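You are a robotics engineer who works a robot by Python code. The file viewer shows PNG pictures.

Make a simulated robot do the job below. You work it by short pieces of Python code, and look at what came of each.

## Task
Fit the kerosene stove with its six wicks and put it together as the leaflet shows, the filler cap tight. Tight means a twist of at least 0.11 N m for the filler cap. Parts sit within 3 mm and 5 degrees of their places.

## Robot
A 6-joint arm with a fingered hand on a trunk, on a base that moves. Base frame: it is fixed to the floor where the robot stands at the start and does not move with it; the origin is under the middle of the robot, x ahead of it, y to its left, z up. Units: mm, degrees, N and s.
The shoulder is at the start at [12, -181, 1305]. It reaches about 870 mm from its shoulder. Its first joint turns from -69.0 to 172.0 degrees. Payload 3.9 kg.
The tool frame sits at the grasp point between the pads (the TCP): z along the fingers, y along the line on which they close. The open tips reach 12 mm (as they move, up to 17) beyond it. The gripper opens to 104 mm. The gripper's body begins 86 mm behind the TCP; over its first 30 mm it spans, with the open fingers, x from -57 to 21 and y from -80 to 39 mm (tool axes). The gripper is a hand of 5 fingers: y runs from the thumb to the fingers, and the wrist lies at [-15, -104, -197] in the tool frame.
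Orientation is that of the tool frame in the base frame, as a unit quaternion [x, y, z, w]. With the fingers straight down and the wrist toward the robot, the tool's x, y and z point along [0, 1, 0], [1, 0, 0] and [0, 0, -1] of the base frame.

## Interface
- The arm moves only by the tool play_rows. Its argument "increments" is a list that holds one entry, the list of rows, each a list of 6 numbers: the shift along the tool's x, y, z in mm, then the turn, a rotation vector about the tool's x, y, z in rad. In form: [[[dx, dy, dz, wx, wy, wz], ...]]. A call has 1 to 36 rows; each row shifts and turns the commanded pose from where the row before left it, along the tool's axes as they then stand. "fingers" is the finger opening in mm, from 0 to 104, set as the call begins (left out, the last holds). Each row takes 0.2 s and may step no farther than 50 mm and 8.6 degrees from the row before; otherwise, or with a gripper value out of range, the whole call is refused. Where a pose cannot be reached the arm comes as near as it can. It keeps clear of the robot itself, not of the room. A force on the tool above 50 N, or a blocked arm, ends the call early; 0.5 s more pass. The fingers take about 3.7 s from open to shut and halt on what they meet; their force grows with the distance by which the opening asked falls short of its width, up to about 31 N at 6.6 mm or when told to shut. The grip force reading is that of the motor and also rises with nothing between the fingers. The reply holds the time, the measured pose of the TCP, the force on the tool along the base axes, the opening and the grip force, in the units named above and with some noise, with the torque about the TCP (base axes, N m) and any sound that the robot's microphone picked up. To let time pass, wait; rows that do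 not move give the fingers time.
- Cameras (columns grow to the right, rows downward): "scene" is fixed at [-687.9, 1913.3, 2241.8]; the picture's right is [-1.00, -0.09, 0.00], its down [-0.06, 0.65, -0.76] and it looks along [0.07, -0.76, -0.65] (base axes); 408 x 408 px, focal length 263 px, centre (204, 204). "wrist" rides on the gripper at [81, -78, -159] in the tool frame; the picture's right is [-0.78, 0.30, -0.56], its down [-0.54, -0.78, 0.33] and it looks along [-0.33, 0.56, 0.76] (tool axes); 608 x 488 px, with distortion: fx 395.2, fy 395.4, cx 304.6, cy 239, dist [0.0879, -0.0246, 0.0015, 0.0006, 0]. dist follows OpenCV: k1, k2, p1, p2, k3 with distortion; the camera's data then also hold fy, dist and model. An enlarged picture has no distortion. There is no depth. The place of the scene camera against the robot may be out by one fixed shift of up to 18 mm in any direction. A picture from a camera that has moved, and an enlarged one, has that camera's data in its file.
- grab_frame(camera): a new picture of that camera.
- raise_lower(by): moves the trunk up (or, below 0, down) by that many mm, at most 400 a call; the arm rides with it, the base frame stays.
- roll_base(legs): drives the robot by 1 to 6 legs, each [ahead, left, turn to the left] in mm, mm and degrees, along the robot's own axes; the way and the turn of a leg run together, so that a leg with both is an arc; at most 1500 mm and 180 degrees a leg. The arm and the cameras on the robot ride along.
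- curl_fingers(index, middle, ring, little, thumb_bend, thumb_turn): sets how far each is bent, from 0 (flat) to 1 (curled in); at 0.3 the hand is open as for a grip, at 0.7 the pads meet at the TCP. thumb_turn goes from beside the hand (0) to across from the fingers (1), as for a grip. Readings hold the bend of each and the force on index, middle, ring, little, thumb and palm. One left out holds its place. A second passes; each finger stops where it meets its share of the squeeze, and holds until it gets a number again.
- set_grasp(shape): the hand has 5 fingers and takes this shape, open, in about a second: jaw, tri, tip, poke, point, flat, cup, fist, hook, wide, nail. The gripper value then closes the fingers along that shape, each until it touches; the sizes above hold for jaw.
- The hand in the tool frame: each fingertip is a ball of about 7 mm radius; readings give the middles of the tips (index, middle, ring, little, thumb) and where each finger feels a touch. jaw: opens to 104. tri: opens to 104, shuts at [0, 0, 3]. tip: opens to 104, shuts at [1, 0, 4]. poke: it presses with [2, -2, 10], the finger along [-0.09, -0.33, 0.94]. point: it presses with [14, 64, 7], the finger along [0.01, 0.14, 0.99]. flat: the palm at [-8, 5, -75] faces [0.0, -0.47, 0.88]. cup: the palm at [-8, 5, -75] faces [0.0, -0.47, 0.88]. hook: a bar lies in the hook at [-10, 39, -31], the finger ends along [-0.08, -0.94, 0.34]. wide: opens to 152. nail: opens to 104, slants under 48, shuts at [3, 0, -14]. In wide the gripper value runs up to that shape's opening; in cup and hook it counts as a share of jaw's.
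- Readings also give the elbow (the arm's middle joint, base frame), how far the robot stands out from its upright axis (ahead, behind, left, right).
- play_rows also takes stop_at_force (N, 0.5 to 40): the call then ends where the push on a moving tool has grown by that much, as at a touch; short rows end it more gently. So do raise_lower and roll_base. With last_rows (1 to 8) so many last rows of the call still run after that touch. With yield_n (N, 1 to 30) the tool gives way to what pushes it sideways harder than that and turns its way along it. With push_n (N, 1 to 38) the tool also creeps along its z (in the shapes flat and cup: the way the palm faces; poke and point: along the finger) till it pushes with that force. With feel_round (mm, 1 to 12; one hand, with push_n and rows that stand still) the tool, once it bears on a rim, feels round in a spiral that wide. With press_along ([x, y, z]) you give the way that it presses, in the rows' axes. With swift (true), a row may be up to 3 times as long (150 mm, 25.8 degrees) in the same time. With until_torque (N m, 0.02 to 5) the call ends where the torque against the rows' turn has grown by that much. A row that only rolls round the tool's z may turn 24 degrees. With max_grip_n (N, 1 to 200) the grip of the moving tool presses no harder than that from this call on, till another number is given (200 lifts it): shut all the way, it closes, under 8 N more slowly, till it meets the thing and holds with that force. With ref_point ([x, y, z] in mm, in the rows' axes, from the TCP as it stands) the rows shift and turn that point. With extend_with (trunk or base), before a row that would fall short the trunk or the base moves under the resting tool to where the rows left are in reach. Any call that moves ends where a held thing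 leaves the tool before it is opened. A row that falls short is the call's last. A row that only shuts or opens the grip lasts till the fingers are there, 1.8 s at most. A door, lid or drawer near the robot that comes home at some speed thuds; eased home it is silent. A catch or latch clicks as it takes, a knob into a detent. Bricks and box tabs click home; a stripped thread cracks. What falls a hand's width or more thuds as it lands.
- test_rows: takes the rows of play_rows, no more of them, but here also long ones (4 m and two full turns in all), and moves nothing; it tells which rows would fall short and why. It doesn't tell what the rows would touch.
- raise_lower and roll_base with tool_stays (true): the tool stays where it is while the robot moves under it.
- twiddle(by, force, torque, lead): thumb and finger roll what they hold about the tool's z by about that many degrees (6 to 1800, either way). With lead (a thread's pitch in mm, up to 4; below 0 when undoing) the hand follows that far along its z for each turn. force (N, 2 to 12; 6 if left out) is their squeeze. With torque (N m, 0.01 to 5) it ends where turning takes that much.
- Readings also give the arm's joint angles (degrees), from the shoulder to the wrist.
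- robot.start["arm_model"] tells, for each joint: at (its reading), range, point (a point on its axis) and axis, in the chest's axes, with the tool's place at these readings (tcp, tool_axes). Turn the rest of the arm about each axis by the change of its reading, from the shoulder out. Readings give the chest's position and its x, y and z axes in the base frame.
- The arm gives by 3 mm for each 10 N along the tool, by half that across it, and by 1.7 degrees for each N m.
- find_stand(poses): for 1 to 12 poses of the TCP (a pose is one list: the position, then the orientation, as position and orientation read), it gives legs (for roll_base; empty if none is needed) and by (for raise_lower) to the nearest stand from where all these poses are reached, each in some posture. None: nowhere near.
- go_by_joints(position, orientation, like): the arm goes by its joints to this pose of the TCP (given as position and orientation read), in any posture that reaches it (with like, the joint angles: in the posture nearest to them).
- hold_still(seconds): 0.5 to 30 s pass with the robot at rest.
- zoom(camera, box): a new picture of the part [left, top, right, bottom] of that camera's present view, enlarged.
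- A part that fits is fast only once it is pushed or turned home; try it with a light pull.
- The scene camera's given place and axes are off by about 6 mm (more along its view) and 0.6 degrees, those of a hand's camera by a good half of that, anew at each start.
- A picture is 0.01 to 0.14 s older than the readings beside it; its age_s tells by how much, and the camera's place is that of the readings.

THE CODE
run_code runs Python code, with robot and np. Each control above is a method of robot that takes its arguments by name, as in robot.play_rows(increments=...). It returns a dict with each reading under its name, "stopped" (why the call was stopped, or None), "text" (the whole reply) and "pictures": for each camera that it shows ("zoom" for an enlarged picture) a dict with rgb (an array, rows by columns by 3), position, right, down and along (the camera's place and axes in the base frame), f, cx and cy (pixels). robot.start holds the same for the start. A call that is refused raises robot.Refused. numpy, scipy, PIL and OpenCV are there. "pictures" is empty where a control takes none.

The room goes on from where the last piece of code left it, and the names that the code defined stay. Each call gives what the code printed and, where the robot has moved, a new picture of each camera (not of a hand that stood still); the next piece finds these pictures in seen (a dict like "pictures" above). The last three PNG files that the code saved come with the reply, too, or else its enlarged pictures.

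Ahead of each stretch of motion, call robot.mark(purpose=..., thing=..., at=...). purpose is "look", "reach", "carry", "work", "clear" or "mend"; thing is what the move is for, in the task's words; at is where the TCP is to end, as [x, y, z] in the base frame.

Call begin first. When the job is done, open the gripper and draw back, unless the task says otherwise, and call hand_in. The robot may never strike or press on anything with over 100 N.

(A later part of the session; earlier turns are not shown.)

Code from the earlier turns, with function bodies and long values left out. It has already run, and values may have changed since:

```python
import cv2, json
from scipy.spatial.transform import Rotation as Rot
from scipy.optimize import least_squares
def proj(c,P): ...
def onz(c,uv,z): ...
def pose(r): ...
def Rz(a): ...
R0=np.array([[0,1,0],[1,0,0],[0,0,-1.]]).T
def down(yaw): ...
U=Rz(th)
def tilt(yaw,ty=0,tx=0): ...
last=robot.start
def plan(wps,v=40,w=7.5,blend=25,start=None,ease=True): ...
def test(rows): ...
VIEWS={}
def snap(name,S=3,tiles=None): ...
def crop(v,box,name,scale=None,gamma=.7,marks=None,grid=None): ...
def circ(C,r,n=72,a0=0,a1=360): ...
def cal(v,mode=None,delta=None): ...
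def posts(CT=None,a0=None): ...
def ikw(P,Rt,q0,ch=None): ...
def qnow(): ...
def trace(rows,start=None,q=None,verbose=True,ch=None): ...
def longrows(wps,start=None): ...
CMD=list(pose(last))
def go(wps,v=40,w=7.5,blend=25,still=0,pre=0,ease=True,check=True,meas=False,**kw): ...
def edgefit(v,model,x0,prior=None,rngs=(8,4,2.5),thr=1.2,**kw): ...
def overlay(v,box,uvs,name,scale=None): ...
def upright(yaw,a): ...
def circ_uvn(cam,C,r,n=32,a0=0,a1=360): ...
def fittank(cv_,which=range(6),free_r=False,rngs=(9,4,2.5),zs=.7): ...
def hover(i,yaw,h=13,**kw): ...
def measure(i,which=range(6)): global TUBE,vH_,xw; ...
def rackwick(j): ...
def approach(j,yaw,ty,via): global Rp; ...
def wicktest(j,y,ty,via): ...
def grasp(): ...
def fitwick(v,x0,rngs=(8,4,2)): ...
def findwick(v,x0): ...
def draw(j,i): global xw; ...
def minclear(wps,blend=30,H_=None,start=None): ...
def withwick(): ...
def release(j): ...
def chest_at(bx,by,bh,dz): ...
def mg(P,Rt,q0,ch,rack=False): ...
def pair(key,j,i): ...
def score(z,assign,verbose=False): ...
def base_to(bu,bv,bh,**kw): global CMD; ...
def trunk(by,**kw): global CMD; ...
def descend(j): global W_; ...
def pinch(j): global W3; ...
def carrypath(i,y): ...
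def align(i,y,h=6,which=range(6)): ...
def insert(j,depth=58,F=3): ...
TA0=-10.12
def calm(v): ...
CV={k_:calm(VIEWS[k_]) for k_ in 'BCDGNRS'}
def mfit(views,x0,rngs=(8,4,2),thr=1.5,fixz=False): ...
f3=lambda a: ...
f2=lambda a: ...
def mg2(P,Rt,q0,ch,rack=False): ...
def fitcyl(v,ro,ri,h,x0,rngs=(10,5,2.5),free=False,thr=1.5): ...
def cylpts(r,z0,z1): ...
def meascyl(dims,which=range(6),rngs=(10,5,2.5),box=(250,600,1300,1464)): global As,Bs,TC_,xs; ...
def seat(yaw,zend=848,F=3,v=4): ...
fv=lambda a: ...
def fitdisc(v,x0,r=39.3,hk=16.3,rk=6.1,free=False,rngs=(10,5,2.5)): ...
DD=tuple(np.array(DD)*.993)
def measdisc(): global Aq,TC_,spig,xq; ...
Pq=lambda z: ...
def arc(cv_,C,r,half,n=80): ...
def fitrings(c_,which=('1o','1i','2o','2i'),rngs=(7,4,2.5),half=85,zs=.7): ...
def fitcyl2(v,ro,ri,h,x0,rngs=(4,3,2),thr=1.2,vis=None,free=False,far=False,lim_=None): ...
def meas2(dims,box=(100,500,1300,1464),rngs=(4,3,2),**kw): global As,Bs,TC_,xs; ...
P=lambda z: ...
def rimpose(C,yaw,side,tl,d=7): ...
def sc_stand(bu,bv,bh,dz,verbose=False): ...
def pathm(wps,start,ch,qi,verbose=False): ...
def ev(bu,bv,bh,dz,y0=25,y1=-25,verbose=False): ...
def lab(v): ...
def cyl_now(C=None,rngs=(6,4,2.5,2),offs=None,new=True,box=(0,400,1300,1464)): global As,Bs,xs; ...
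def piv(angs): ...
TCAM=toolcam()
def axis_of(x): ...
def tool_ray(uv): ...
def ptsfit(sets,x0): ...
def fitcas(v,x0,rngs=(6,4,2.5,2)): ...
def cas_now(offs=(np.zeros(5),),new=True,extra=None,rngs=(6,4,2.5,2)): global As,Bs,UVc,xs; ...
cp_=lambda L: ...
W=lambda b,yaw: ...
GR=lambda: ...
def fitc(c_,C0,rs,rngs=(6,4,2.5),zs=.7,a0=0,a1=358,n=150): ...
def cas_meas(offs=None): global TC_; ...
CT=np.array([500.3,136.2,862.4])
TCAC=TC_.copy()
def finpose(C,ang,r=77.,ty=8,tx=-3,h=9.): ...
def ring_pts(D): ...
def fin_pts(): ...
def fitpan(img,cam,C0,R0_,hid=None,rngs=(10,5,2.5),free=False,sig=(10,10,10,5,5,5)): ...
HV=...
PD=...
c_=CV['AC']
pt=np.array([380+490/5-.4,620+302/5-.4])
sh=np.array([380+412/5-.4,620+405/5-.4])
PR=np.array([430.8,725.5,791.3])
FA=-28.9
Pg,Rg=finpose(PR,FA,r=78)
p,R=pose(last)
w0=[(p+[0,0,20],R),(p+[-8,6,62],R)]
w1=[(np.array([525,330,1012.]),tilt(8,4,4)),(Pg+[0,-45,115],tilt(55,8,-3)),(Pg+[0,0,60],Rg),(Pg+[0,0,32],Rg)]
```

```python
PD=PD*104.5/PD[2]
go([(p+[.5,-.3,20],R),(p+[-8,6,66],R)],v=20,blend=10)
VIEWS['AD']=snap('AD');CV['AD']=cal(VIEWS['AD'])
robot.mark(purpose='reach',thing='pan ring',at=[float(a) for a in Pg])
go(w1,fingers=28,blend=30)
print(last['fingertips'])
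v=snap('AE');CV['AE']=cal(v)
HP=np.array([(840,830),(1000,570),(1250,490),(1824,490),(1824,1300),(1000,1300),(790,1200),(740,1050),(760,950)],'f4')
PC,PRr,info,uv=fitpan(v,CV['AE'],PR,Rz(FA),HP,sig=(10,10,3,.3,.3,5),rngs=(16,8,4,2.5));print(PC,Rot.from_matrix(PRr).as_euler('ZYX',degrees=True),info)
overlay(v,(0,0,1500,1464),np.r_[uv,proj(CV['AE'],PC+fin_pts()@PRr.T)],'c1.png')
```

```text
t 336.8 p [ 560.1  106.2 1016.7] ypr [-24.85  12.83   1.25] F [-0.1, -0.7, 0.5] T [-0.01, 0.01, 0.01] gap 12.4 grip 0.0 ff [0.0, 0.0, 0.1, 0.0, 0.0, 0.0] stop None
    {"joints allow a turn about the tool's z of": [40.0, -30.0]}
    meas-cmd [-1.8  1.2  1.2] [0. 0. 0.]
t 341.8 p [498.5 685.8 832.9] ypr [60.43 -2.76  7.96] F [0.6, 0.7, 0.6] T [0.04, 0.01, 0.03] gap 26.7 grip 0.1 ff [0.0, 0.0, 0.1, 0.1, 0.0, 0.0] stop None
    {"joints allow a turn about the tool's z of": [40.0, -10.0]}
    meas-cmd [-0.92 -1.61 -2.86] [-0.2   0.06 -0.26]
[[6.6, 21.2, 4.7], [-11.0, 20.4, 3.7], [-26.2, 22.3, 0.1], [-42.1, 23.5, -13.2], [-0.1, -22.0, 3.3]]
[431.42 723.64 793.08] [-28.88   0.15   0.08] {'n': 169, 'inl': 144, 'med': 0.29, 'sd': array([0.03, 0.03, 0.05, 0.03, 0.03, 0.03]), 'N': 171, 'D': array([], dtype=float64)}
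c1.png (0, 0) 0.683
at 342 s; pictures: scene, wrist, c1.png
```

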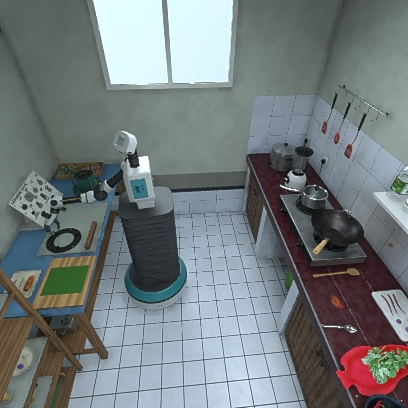

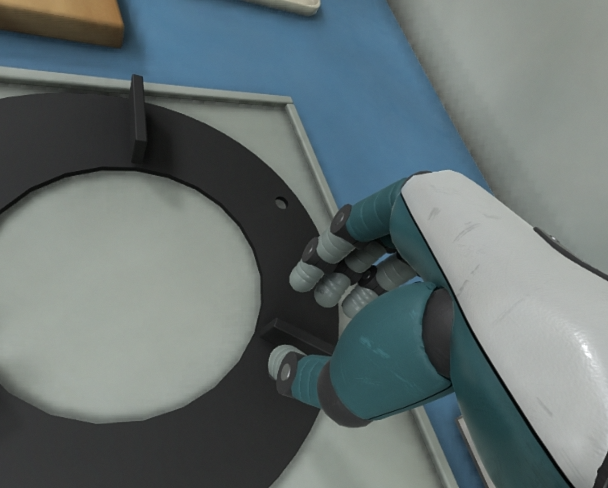

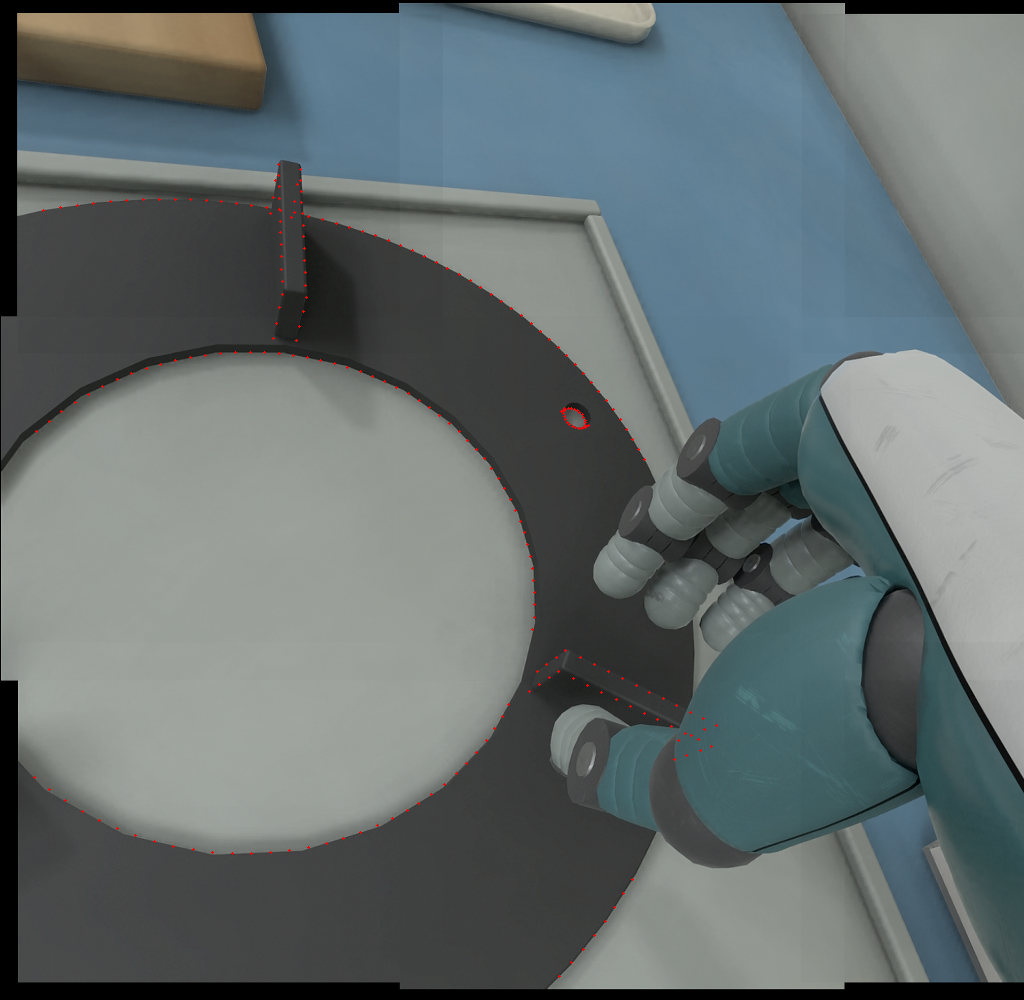

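```python
PR=PC.copy();FA=-28.9
Pg,Rg=finpose(PR,FA,r=81,ty=10,tx=-3,h=12.5)
go([(Pg+[0,0,14],Rg),(Pg,Rg)],v=6,w=2,blend=5,stop_at_force=3)
def pan_now(C=None,Rr=None,rngs=(10,5,2.5),sig=(5,5,3,5,5,5),new=True,offs=((0,0,0),)):
    "fit the pan ring in the tool frame"
    global PCt,PRt,UVp
    p,R=pose(last);v=snap('tmp') if new else VIEWS['tmp']
    if C is not None: PCt,PRt=R.T@(C-p),R.T@Rr
    def st(o):
        Q=Rot.from_rotvec(np.radians(o)).as_matrix();c=np.array([0,0,3.]);return Q@(PCt-c)+c,Q@PRt
    PCt,PRt,info,UVp=max((fitpan(v,TCAM,*st(o),HP,sig=sig,rngs=rngs) for o in offs),key=lambda r:r[2]['inl'])
    PCt,PRt,info,UVp=fitpan(v,TCAM,PCt,PRt,HP,sig=sig,rngs=(4,2.5))
    print(last['t'],'in tool',PCt,'world',p+R@PCt,Rot.from_matrix(R@PRt).as_euler('ZYX',degrees=True),info['inl'],info['n'],info['N'],info['med'])
    print('TCP in ring',-PRt.T@PCt,'tool att',Rot.from_matrix(PRt.T@R0.T).as_euler('ZYX',degrees=True),'tips in ring',((np.array(last['fingertips'])-PCt)@PRt).round(1).tolist())
    overlay(v,(0,0,1300,1464),np.r_[UVp,proj(TCAM,PCt+fin_pts()@PRt.T)],'c1.png')
pan_now(PC,PRr,rngs=(14,7,4,2.5))
```

```text
t 344.5 p [503.3 685.3 807.5] ypr [60.65 -3.04 10.17] F [-1.1, 0.1, -0.6] T [-0.01, 0.0, -0.03] gap 26.7 grip 0.0 ff [0.0, 0.0, 0.1, 0.1, 0.1, 0.0] stop None
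    {"joints allow a turn about the tool's z of": [60.0, 0.0]}
    meas-cmd [ 0.52  1.26 -1.53] [0.15 0.09 0.08]
344.5 in tool [77.71 -1.22 28.62] world [432.   724.88 793.  ] [-28.98   0.23   0.04] 132 156 158 0.36
TCP in ring [81.49 -0.06 14.82] tool att [89.65 -3.    9.94] tips in ring [[74.3, 21.3, 12.4], [91.8, 20.5, 10.4], [107.4, 22.3, 11.4], [125.4, 22.8, 21.8], [80.9, -21.9, 10.4]]
c1.png (0, 0) 0.683
at 344 s; pictures: scene, wrist, c1.png
```

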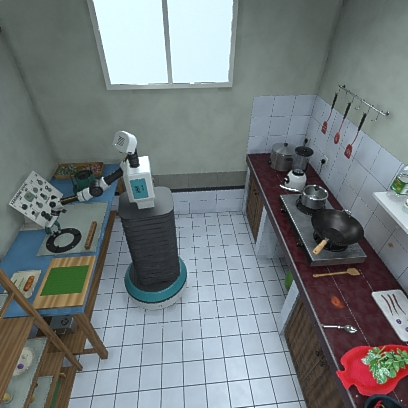

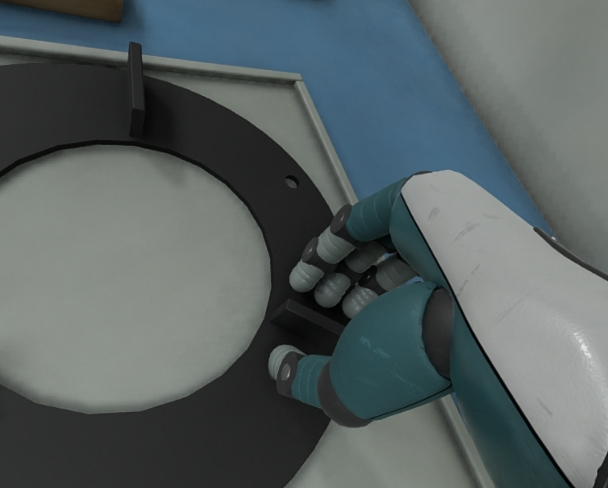

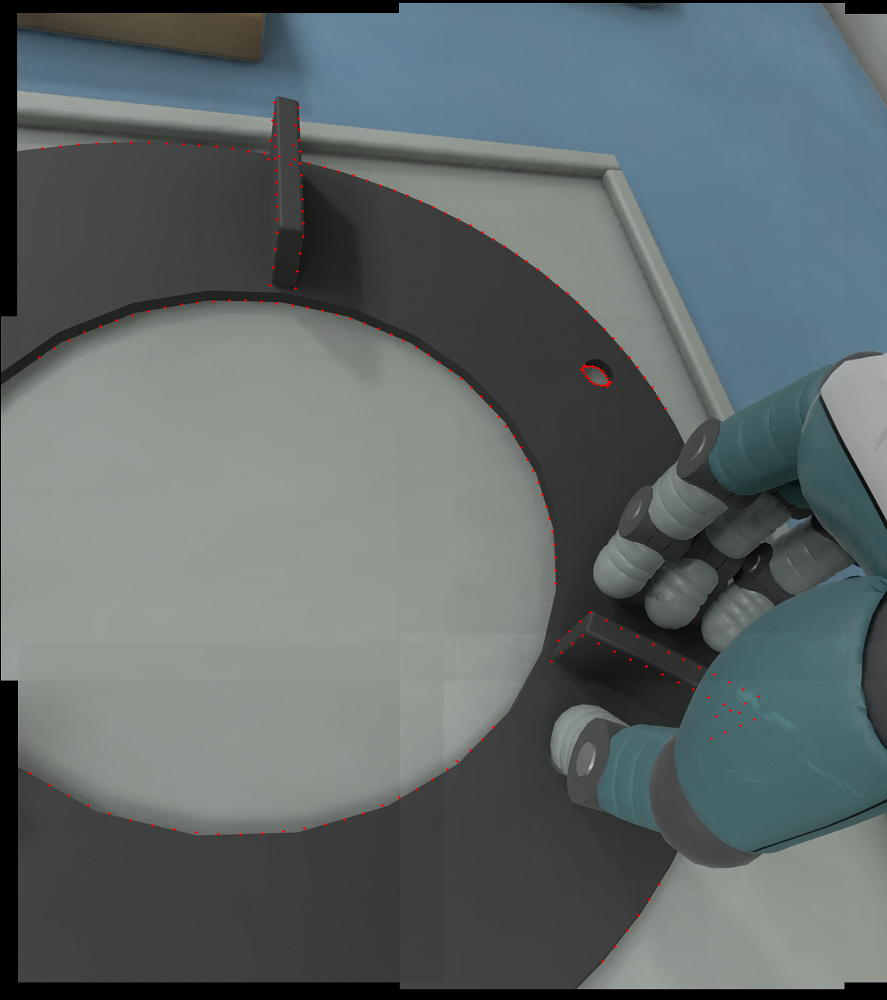

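```python
p,R=pose(last)
go([(p+[0,0,-2.2]+Rz(FA)@np.array([.6,0,0]),R)],v=3,still=3,fingers=0,meas=True)
CMD=list(pose(last))
pan_now()
```

```text
t 346.1 p [502.6 684.  806.1] ypr [60.76 -3.05 10.17] F [-0.6, -2.5, 1.0] T [0.02, -0.05, 0.1] gap 0.8 grip 31.4 ff [15.8, 7.1, 4.6, 0.0, 28.6, 0.1] stop None
    {'mean force': [0.12, 0.26, 0.49], 'touch': [[6.2, 2.7, 4.2], [-10.5, 3.2, 3.1], [-28.4, 2.0, -0.2], None, [0.4, -3.9, 3.2]], "joints allow a turn about the tool's z of": [90.0, 0.0]}
    meas-cmd [-0.86 -0.12 -0.27] [0.11 0.06 0.17]
346.1 in tool [78.1  -0.29 27.5 ] world [431.49 724.28 792.81] [-29.57   0.14   0.05] 132 157 159 0.29
TCP in ring [81.7   0.07 13.48] tool att [90.34 -3.   10.03] tips in ring [[75.2, 7.3, 10.8], [90.4, 8.3, 9.0], [109.0, 6.9, 8.6], [126.7, 3.2, 19.6], [81.7, -7.5, 9.8]]
c1.png (0, 0) 0.683
at 346 s; pictures: scene, wrist, c1.png
```

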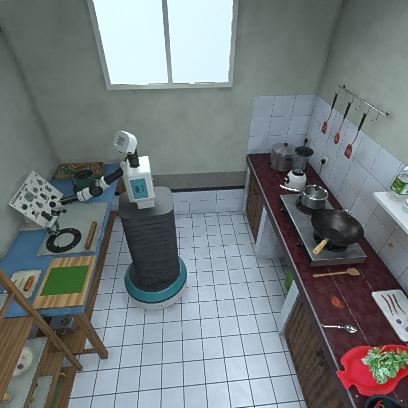

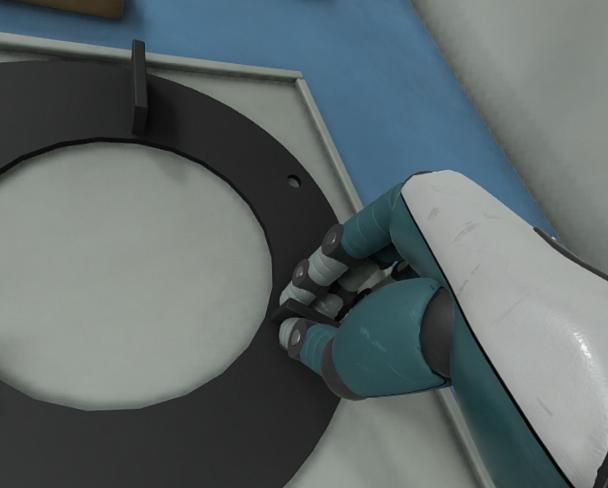

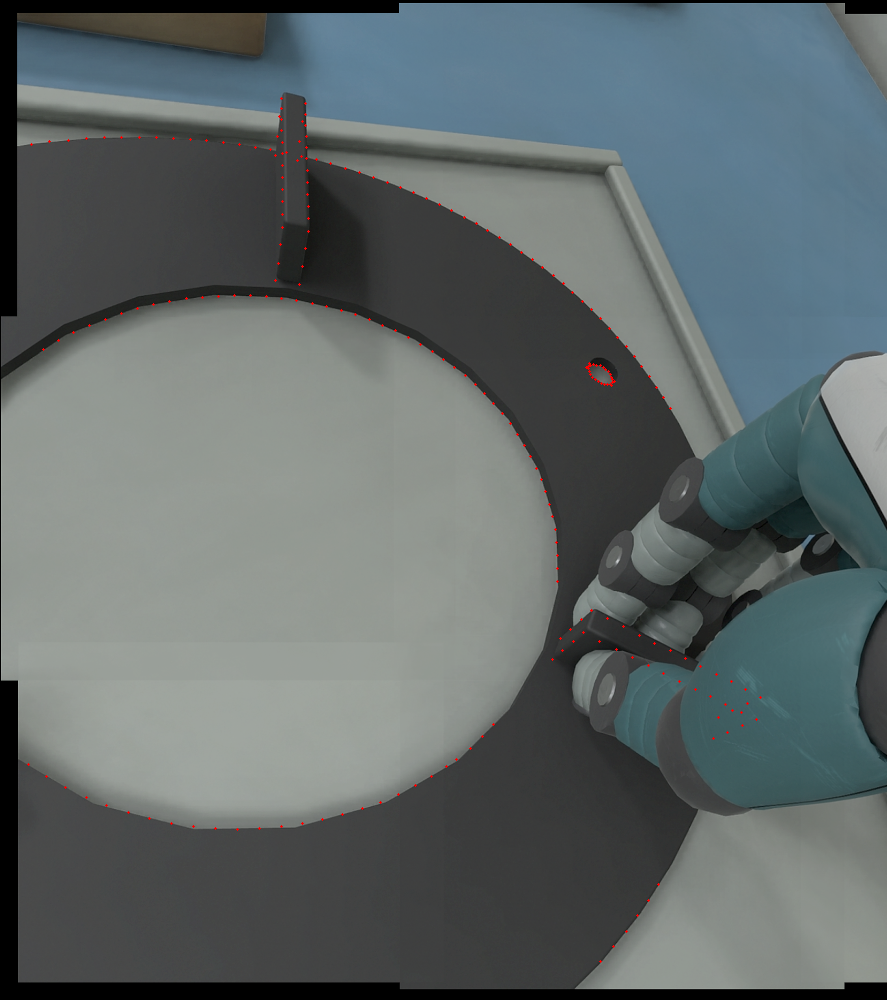

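```python
Pe,Re=finpose(np.r_[CT[:2],974],-160.1,r=81,ty=12)
robot.mark(purpose='carry',thing='pan ring',at=[float(a) for a in Pe])
go([(CMD[0]+[0,0,40],None)],v=10,still=3)
pan_now(offs=[(a,-b,c) for a in (-2,0,2) for b in (0,1.5,3,4.5,6,8) for c in (0,)])
```

```text
t 348.1 p [502.8 685.2 846.8] ypr [60.65 -3.04 10.17] F [0.1, 0.6, -3.0] T [-0.15, -0.19, 0.04] gap 0.1 grip 31.1 ff [17.6, 6.8, 7.5, 0.0, 26.4, 0.1] stop None
    {'mean force': [-0.07, 0.2, -3.1], 'touch': [[6.5, 4.7, 3.2], [-9.5, 0.8, 1.5], [-29.3, 0.2, 1.7], None, [-0.8, -2.9, 2.8]], "joints allow a turn about the tool's z of": [50.0, -10.0]}
    meas-cmd [0.2 1.2 0.7] [-0.01  0.01 -0.11]
348.1 in tool [74.69 -1.35 32.61] world [433.53 723.75 827.84] [-29.8   -8.53  -2.37] 64 77 158 0.27
TCP in ring [81.2   0.68  7.03] tool att [89.99 -5.45 18.71] tips in ring [[74.0, 9.4, 5.5], [91.0, 7.5, 1.0], [107.0, 4.7, 0.1], [126.6, 3.9, 6.4], [79.3, -6.5, 3.6]]
c1.png (0, 0) 0.683
at 348 s; pictures: scene, wrist, c1.png
```

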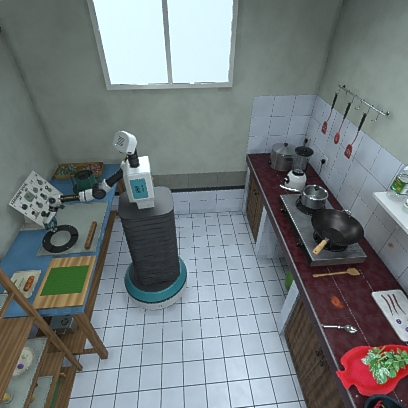

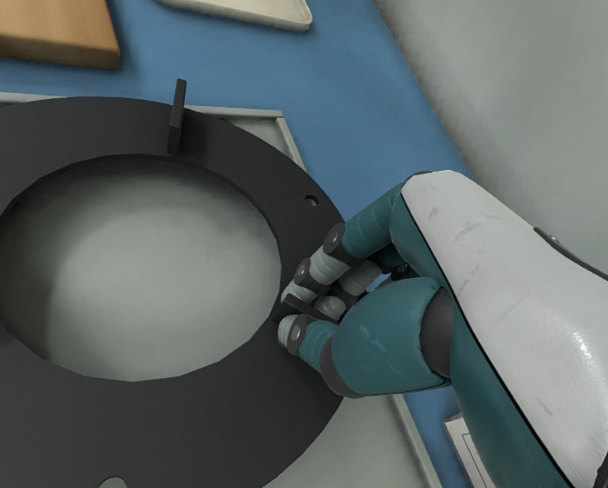

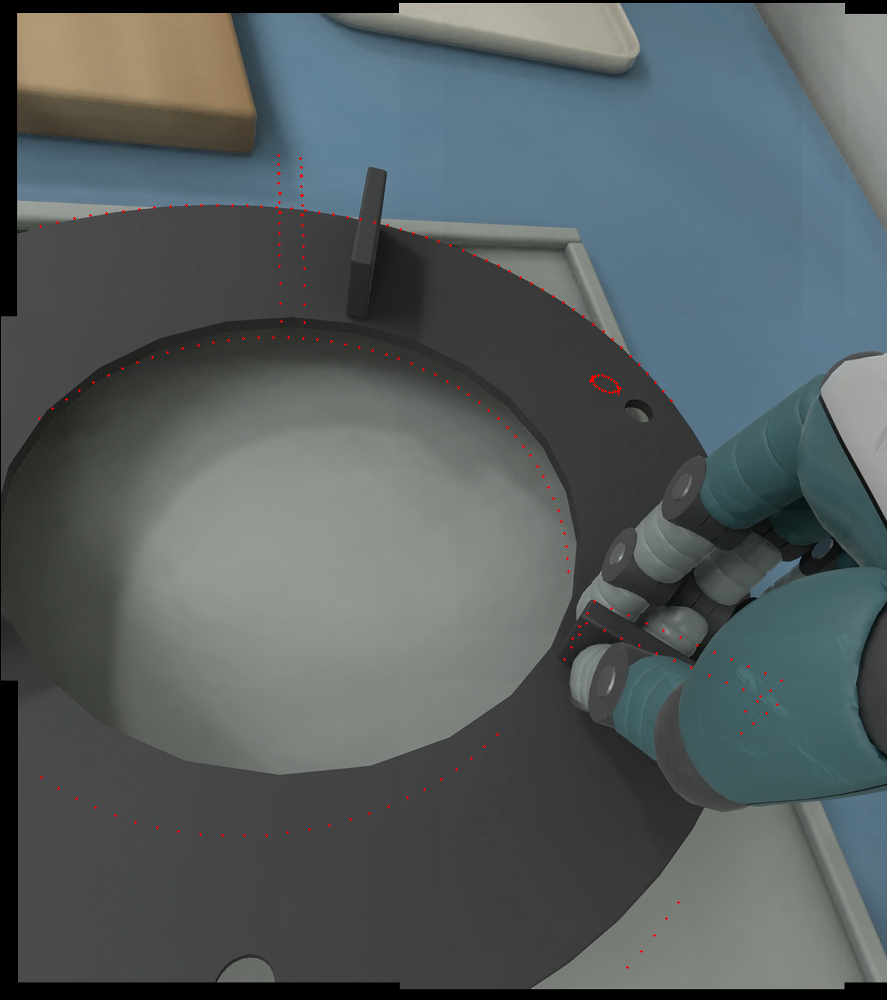

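```python
def panpts(known,circles):
    global PCt,PRt
    def res(x):
        Rr=PRt@Rot.from_rotvec(x[3:]).as_matrix();C=PCt+x[:3];o=[]
        for P,u in known:o.append((proj(TCAM,np.array([C+Rr@np.array(P,float)]))[0]-u)/5)
        for uv,r in circles:
            d=tool_ray(uv);a=Rr[:,2];t=((C-TCAM['position'])@a)/(d@a);o.append(np.linalg.norm(TCAM['position']+t[:,None]*d-C,axis=1)-r)
        return np.concatenate(o)
    s=least_squares(res,np.zeros(6),loss='soft_l1');PCt,PRt=PCt+s.x[:3],PRt@Rot.from_rotvec(s.x[3:]).as_matrix();print(np.abs(s.fun).max())
k_=lambda L:np.array(L)/.683
panpts([(Rz(60)@[104.5,0,0],k_((639,410))),(Rz(120)@[70.5,0,0],k_((357,317))),(Rz(120)@[70.5,0,20],k_((360,263))),(Rz(120)@[117.5,0,20],k_((377,169)))],
 [(k_([(220,205),(450,246),(600,333),(700,445),(660,875),(535,985)]),PD[0]),(k_([(280,774),(450,737),(100,722),(300,318)]),PD[1])])
pan_now(new=False,rngs=(6,4,2.5));pan_now(rngs=(6,4,2.5))
crop(VIEWS['tmp'],(760,640,1260,1140),'c2.png',2.2,gamma=.6)
```

```text
1.138992558253949
348.1 in tool [72.62 11.58 39.23] world [440.8  734.9  821.65] [-39.05  -8.03  -3.86] 151 181 183 0.34
TCP in ring [82.19 -0.47 13.8 ] tool att [99.26 -8.17 17.48] tips in ring [[73.7, 7.0, 12.6], [90.8, 8.1, 8.3], [107.2, 7.9, 7.6], [126.5, 10.0, 14.3], [81.5, -7.7, 10.0]]
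c1.png (0, 0) 0.683
348.1 in tool [72.62 11.58 39.21] world [440.8  734.9  821.67] [-39.05  -8.02  -3.87] 147 181 184 0.3
TCP in ring [82.19 -0.47 13.79] tool att [99.25 -8.18 17.47] tips in ring [[73.7, 7.0, 12.6], [90.8, 8.1, 8.3], [107.2, 7.9, 7.6], [126.5, 9.9, 14.3], [81.5, -7.7, 10.0]]
c1.png (0, 0) 0.683
c2.png origin (760, 640) scale 2.2
at 348 s; pictures: c1.png, c2.png
```

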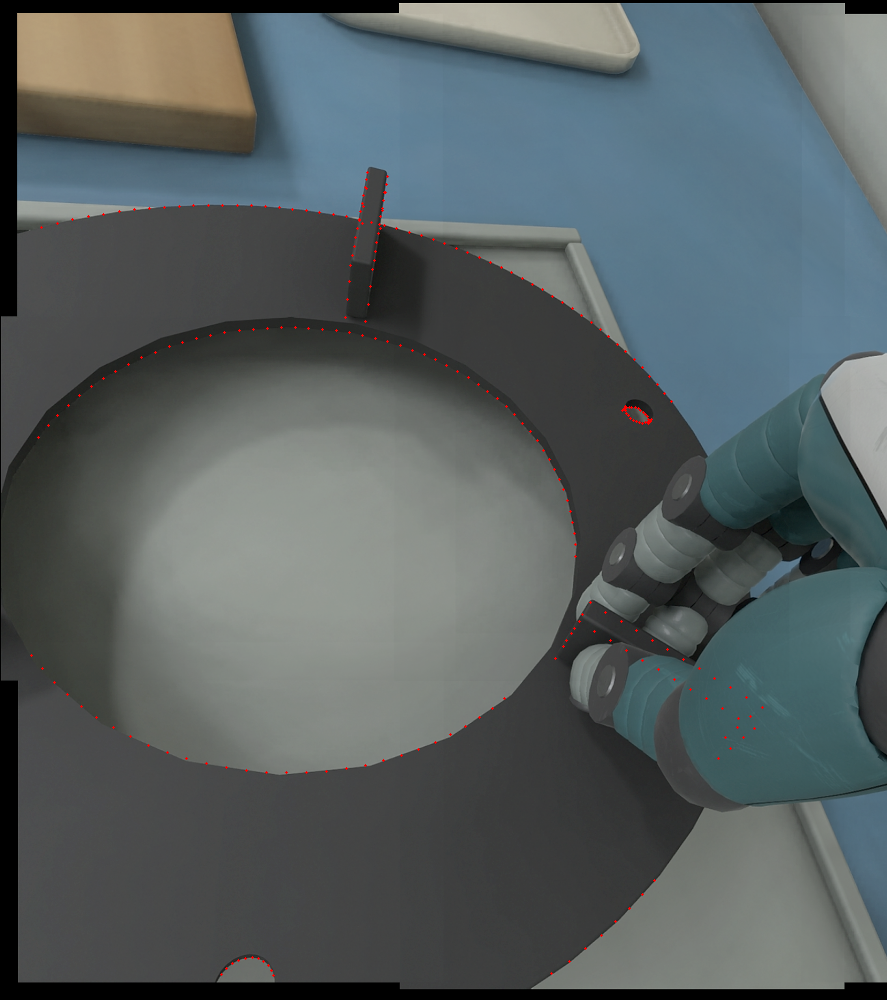

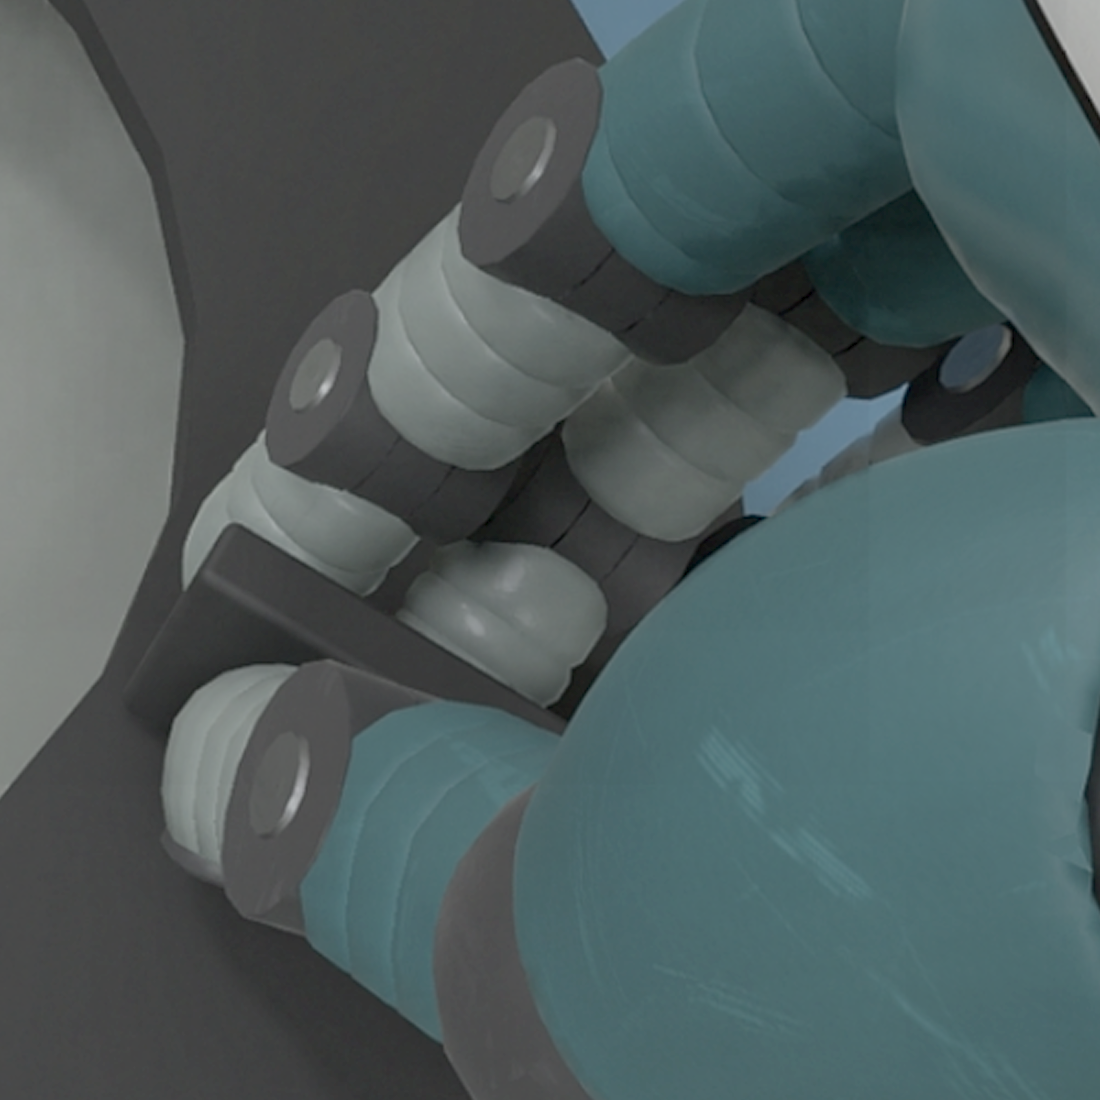

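```python
def WP(C,ang,lv=None):
    Rr=Rz(ang)@PRt.T;return np.array(C,float)-Rr@PCt,Rr
for bu,bv,bh,dz,ang in [(-42,555,18,-40,-160),(-42,555,18,20,-160),(-42,555,18,45,-160),(-90,580,18,-40,-160),(-90,620,18,-40,-160),(-90,620,18,0,-160),(-42,620,18,45,-160),(-42,300,18,-40,-40),(-42,250,18,-40,-40),(-42,200,18,-40,-40),(-50,150,18,-40,-40),(-50,100,18,-40,-40)]:
    B=U@np.array([bu,bv,0]);ch=chest_at(B[0],B[1],bh,dz);o=[]
    for zz in (974,1020):
        q,e,sv=ikw(*WP(np.r_[CT[:2],zz],ang),np.array([20,40,90,20,-90,90. if ang<-100 else -40]),ch);o.append((q.round().tolist(),round(float(e),1),round(float(sv),2)))
    print(bu,bv,bh,dz,ang,o)
for C,ang in (((435,715,850),-42),((430,690,900),-45),((430,640,1020),-40),((470,450,1020),-40)):
    q,e,sv=ikw(*WP(C,ang),qnow());print(C,q.round(),round(e,1),round(sv,2))
```

```text
-42 555 18 -40 -160 [([-10.0, 65.0, 114.0, 19.0, -85.0, 107.0], 46.0, 0.11), ([-2.0, 65.0, 117.0, 24.0, -95.0, 103.0], 63.6, 0.11)]
-42 555 18 20 -160 [([-23.0, 68.0, 108.0, 13.0, -70.0, 117.0], 0.0, 0.33), ([-12.0, 63.0, 111.0, 15.0, -82.0, 106.0], 27.1, 0.05)]
-42 555 18 45 -160 [([-17.0, 57.0, 103.0, 7.0, -70.0, 107.0], 0.1, 0.77), ([-31.0, 81.0, 110.0, 19.0, -68.0, 128.0], 6.1, 0.14)]
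-90 580 18 -40 -160 [([-6.0, 67.0, 102.0, 19.0, -74.0, 102.0], 0.0, 0.43), ([-4.0, 73.0, 105.0, 26.0, -78.0, 103.0], 9.7, 0.16)]
-90 620 18 -40 -160 [([-13.0, 77.0, 97.0, 26.0, -64.0, 108.0], 0.1, 0.14), ([1.0, 70.0, 99.0, 27.0, -76.0, 95.0], 25.0, 0.17)]
-90 620 18 0 -160 [([-4.0, 61.0, 91.0, 16.0, -66.0, 96.0], 0.0, 0.78), ([-9.0, 73.0, 96.0, 25.0, -67.0, 103.0], 0.0, 0.28)]
-42 620 18 45 -160 [([-24.0, 69.0, 95.0, 14.0, -57.0, 114.0], 0.0, 0.49), ([-25.0, 76.0, 101.0, 22.0, -61.0, 116.0], 38.7, 0.39)]
-42 300 18 -40 -40 [([51.0, 37.0, 58.0, 72.0, -97.0, -44.0], 0.0, 0.84), ([53.0, 38.0, 62.0, 73.0, -100.0, -39.0], 0.0, 0.9)]
-42 250 18 -40 -40 [([46.0, 33.0, 68.0, 71.0, -95.0, -36.0], 0.1, 1.09), ([49.0, 34.0, 71.0, 72.0, -99.0, -32.0], 0.0, 1.12)]
-42 200 18 -40 -40 [([44.0, 28.0, 75.0, 67.0, -95.0, -31.0], 0.0, 1.27), ([47.0, 29.0, 78.0, 68.0, -98.0, -26.0], 0.0, 1.3)]
-50 150 18 -40 -40 [([45.0, 22.0, 77.0, 61.0, -94.0, -28.0], 0.0, 1.38), ([48.0, 22.0, 79.0, 62.0, -98.0, -24.0], 0.0, 1.42)]
-50 100 18 -40 -40 [([45.0, 15.0, 79.0, 55.0, -94.0, -26.0], 0.0, 1.52), ([48.0, 16.0, 82.0, 56.0, -99.0, -21.0], 0.0, 1.56)]
(435, 715, 850) [ 46.  -1.  55.  40. -74. -37.] 0.0 1.08
(430, 690, 900) [ 41.   1.  72.  40. -82. -27.] 0.0 1.52
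(430, 640, 1020) [ 50.   8.  80.  49. -98. -21.] 0.0 1.6
(470, 450, 1020) [ 56.  30.  61.  67. -99. -37.] 0.0 0.96
at 348 s; pictures: none, as the robot has not moved
```

```python
Pe,Re=WP(np.r_[CT[:2],974],-40.1)
robot.mark(purpose='carry',thing='pan ring',at=[float(a) for a in Pe])
go([WP((438,716,848),-40)],v=8,w=2,still=4)
OF=[(a,b,c) for a in (-1,0,1) for b in (-1,0,1) for c in (-1.5,0,1.5)]
pan_now(offs=OF,rngs=(8,4,2.5))
```

```text
t 350.4 p [502.1 663.7 863.4] ypr [59.19 -7.94 17.36] F [-0.1, 0.0, -3.4] T [-0.2, -0.18, 0.04] gap 0.0 grip 30.9 ff [18.1, 7.3, 8.5, 0.1, 27.9, 0.0] stop None
    {'mean force': [-0.15, 0.06, -3.16], 'touch': [[7.7, 5.0, 3.8], [-11.6, 1.6, 3.2], [-28.9, 1.3, 3.1], None, [0.2, -3.1, 2.2]], "joints allow a turn about the tool's z of": [110.0, -10.0]}
    meas-cmd [1.44 0.89 1.61] [-0.26  0.02 -0.08]
350.4 in tool [73.66  9.15 37.41] world [437.75 714.83 851.06] [-38.15   1.18  -1.1 ] 148 173 175 0.29
TCP in ring [81.92 -0.73 14.02] tool att [97.52 -8.87 16.03] tips in ring [[73.4, 7.1, 11.9], [91.0, 7.6, 8.8], [106.7, 7.4, 7.9], [126.5, 8.2, 15.7], [80.0, -6.8, 11.0]]
c1.png (0, 0) 0.683
at 350 s; pictures: scene, wrist, c1.png
```

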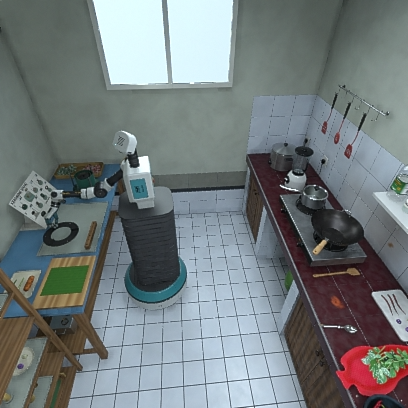

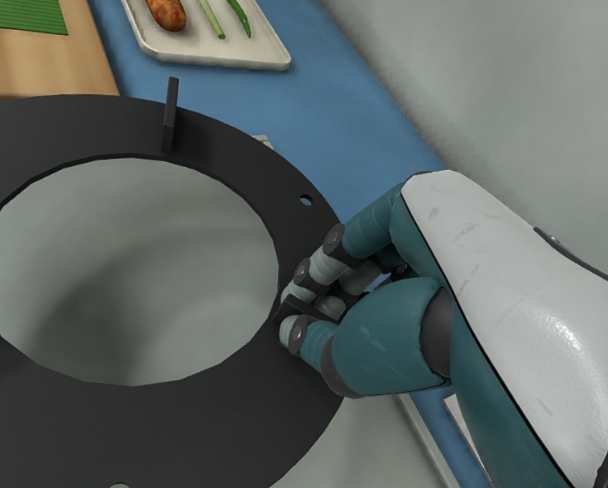

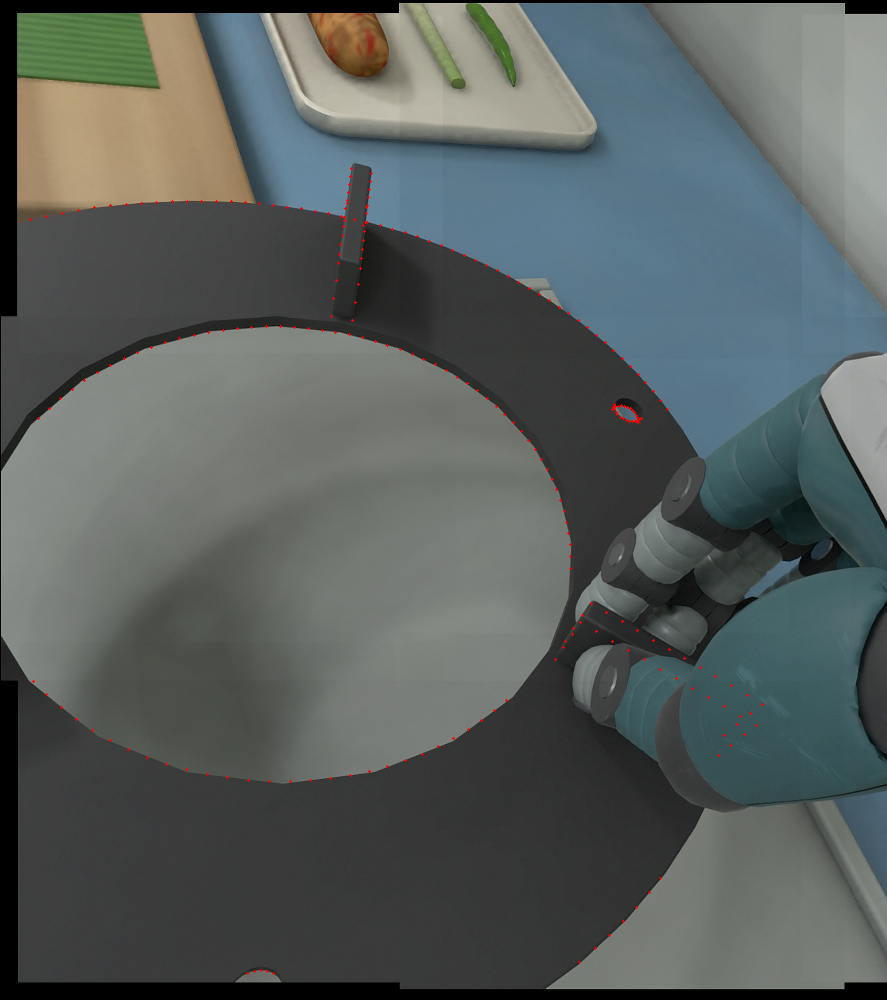

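```python
go([WP((438,680,915),-39),WP((447,452,1022),-40)],v=20,w=3,blend=40)
pan_now(offs=OF,rngs=(8,4,2.5))
```

```text
t 354.6 p [ 508.1  398.9 1035.4] ypr [57.56 -8.5  15.91] F [-0.3, 1.6, -2.8] T [-0.16, -0.18, -0.04] gap 0.0 grip 30.8 ff [19.5, 7.5, 8.9, 0.0, 29.6, 0.0] stop None
    {'touch': [[7.5, 4.3, 3.8], [-11.9, 1.5, 3.4], [-28.6, 2.0, 3.8], None, [-0.3, -3.3, 3.0]], "joints allow a turn about the tool's z of": [100.0, -40.0]}
    meas-cmd [-1.19  0.12 -0.62] [-0.38  0.1   0.02]
354.6 in tool [73.8   5.45 36.95] world [ 443.76  448.87 1021.07] [-37.57  -0.03  -1.07] 146 164 166 0.29
TCP in ring [81.47 -0.65 14.28] tool att [95.13 -9.57 15.84] tips in ring [[74.1, 6.4, 13.5], [90.5, 8.4, 9.2], [106.7, 7.6, 7.4], [126.4, 6.3, 16.1], [81.1, -6.8, 10.5]]
c1.png (0, 0) 0.683
at 355 s; pictures: scene, wrist, c1.png
```

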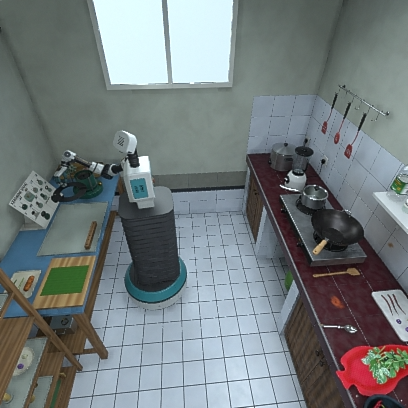

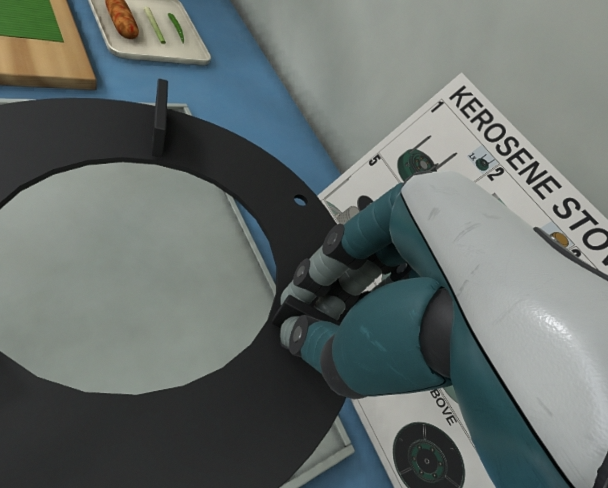

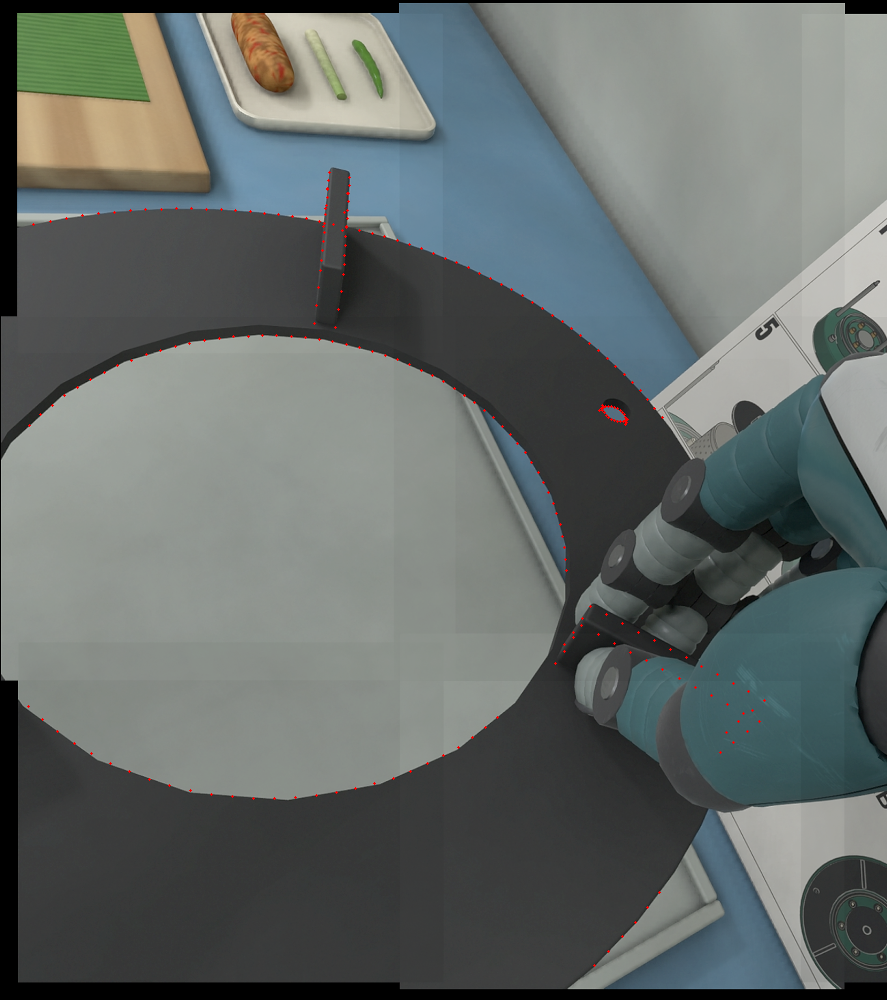

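```python
el=U.T@np.array(last['elbow']);print(last['stands out'],el)
assert el[1]-315>-240
base_to(-42,240,17.9)
pan_now(offs=OF+[(a,b,3) for a in (-1,0,1) for b in (-1,0,1)],rngs=(8,4,2.5))
c_=cal(VIEWS['tmp']);c=np.array(CT)
overlay(VIEWS['tmp'],(0,200,1300,1464),np.r_[UVp,proj(c_,np.r_[circ(c+[.4,-1.1,92.6],78),circ(c+[-.7,.1,82],59.7),circ(c+[.3,-.3,77],DD[0]),np.array(posts())])],'c1.png')
```

```text
[632.0, 298.0, 284.0, 516.0] [ 240.4   230.44 1091.7 ]
t 357.8 p [ 557.8   83.7 1035.9] ypr [57.22 -9.08 15.88] F [0.4, 0.7, -2.9] T [-0.13, -0.18, 0.0] gap 0.0 grip 31.3 ff [20.4, 6.4, 8.4, 0.0, 29.6, 0.1] stop None
    robot x, y, heading [-81.3, 228.7, 17.6]
    {'touch': [[5.4, 4.0, 4.7], [-9.9, 1.9, 3.0], [-29.0, 2.5, 3.7], None, [-0.9, -3.6, 2.8]]}
[-81.44 229.63   0.  ]
357.8 in tool [73.95  4.55 36.62] world [ 493.28  133.4  1021.82] [-37.26   0.15  -0.21] 132 159 163 0.43
TCP in ring [81.4  -0.55 14.29] tool att [94.51 -9.28 15.71] tips in ring [[74.1, 6.5, 13.5], [89.7, 8.1, 8.2], [106.7, 7.4, 7.5], [126.4, 5.9, 16.2], [81.0, -6.7, 10.5]]
c1.png (0, 0) 0.683
c1.png (0, 200) 0.791
at 358 s; pictures: scene, wrist, c1.png
```

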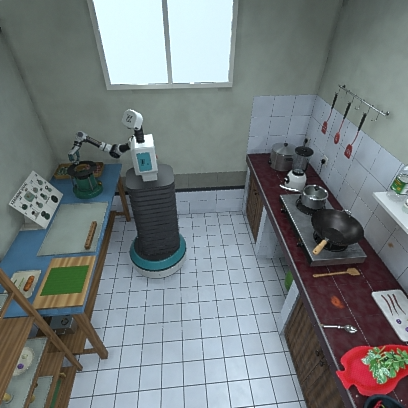

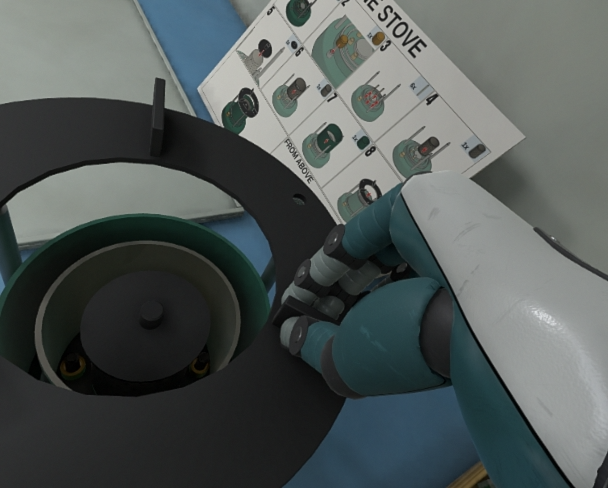

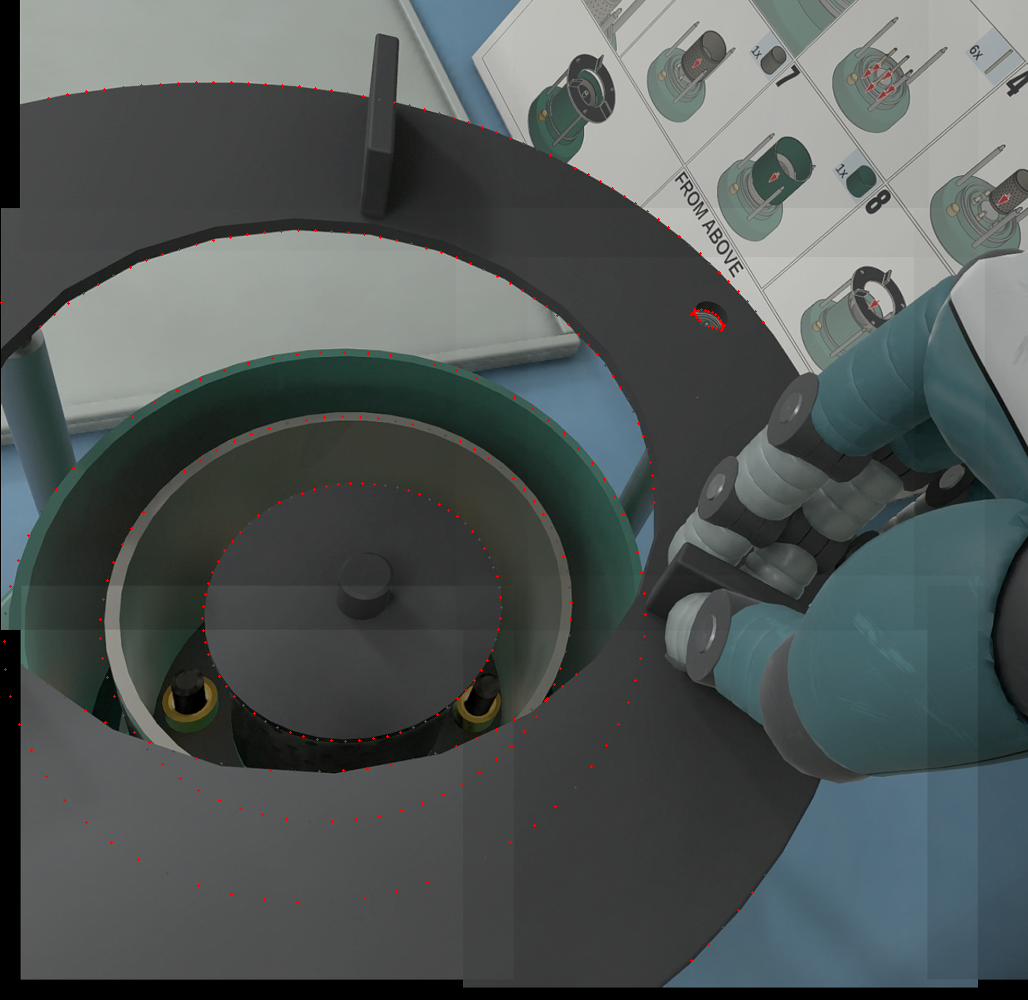

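```python
def through_ring(Pw,p,R,m=1.5):
    cp=TCAM['position'];Pt=(Pw-p)@R;a=PRt[:,2];d=Pt-cp;ok=np.ones(len(Pt),bool)
    for C in (PCt,PCt-3.3*a):
        Q=cp+d*(((C-cp)@a)/(d@a))[:,None];ok&=np.linalg.norm(Q-C,axis=1)<PD[1]-m
    return ok
def fitvis(c_,C0,rs,p,R,rngs=(8,4,2.5),zs=.5,n=150,**kw):
    C0=np.array(C0,float)
    def full(x):
        o=[circ_uvn(c_,x,r,n,0,358) for r in rs];return np.vstack([q[0] for q in o]),np.vstack([q[1] for q in o])
    u=full(C0)[0];ok=(u[:,1]<1428)&(u[:,0]>35)&through_ring(np.vstack([circ(C0,r,n,0,358) for r in rs]),p,R)
    if ok.sum()<12: return None,None,np.zeros((0,2))
    model=lambda x:tuple(q[ok] for q in full(x))
    x,info=edgefit(c_,model,C0,prior=lambda x:(x-C0)/[5,5,zs],rngs=rngs,**({'thr':.8,'bias':.6}|kw));return x,(info['inl'],info['n'],int(ok.sum()),info['med']),model(x)[0]
def stove_now():
    global TC_
    p,R=pose(last);c_=cal(VIEWS['tmp']);U_=[UVp];E=[]
    for nm,o,rs in (('casing',[.4,-1.1,92.6],(78,75)),('sleeve',[-.8,.1,82.3],(59.7,56.6)),('disc',[.4,-.3,76.8],(DD[0],))):
        x,i_,u=fitvis(c_,CT+o,rs,p,R);U_.append(u)
        if x is not None: print(nm,x-o,i_);E.append(x-o)
    for k in range(6):
        a=np.radians(TA0+60*k);o=45.67*np.array([np.cos(a),np.sin(a),0])
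        if k in (3,4,5):
            x,i_,u=fitvis(c_,CT+o,(7.73,),p,R,n=32,zs=.1,wts=(1,2,1),sign=-1,thr=4,bias=0);U_.append(u)
            if x is not None: print('tube',k,x-o,i_)
    TC_=np.mean(E,0);print('tank',TC_,'ring - tank',p+R@PCt-TC_+[0,0,862.3])
    ps=[TC_+np.r_[104.5*np.cos(a),104.5*np.sin(a),0] for a in np.radians(19.9+np.array([0,120,240]))];sil=[]
    for q in ps:
        w=np.cross(c_['position']-q,[0,0,1]);w/=np.linalg.norm(w);sil+=[q+s*6.5*w+[0,0,h] for s in (-1,1) for h in np.linspace(40,108.5,14)];sil+=list(circ(q+[0,0,122],2,12))
    overlay(VIEWS['tmp'],(0,200,1300,1464),np.r_[np.vstack(U_),proj(c_,np.array(sil))],'c1.png')
stove_now()
```

```text
casing [500.89 137.85 862.07] (146, 146, 146, 0.22)
sleeve [501.12 138.17 861.81] (207, 207, 207, 0.03)
disc [500.55 136.89 862.24] (146, 150, 150, 0.22)
tube 3 [500.32 136.22 862.4 ] (26, 26, 32, 0.02)
tank [500.85 137.64 862.04] ring - tank [  -7.57   -4.24 1022.08]
c1.png (0, 200) 0.791
at 358 s; pictures: c1.png
```

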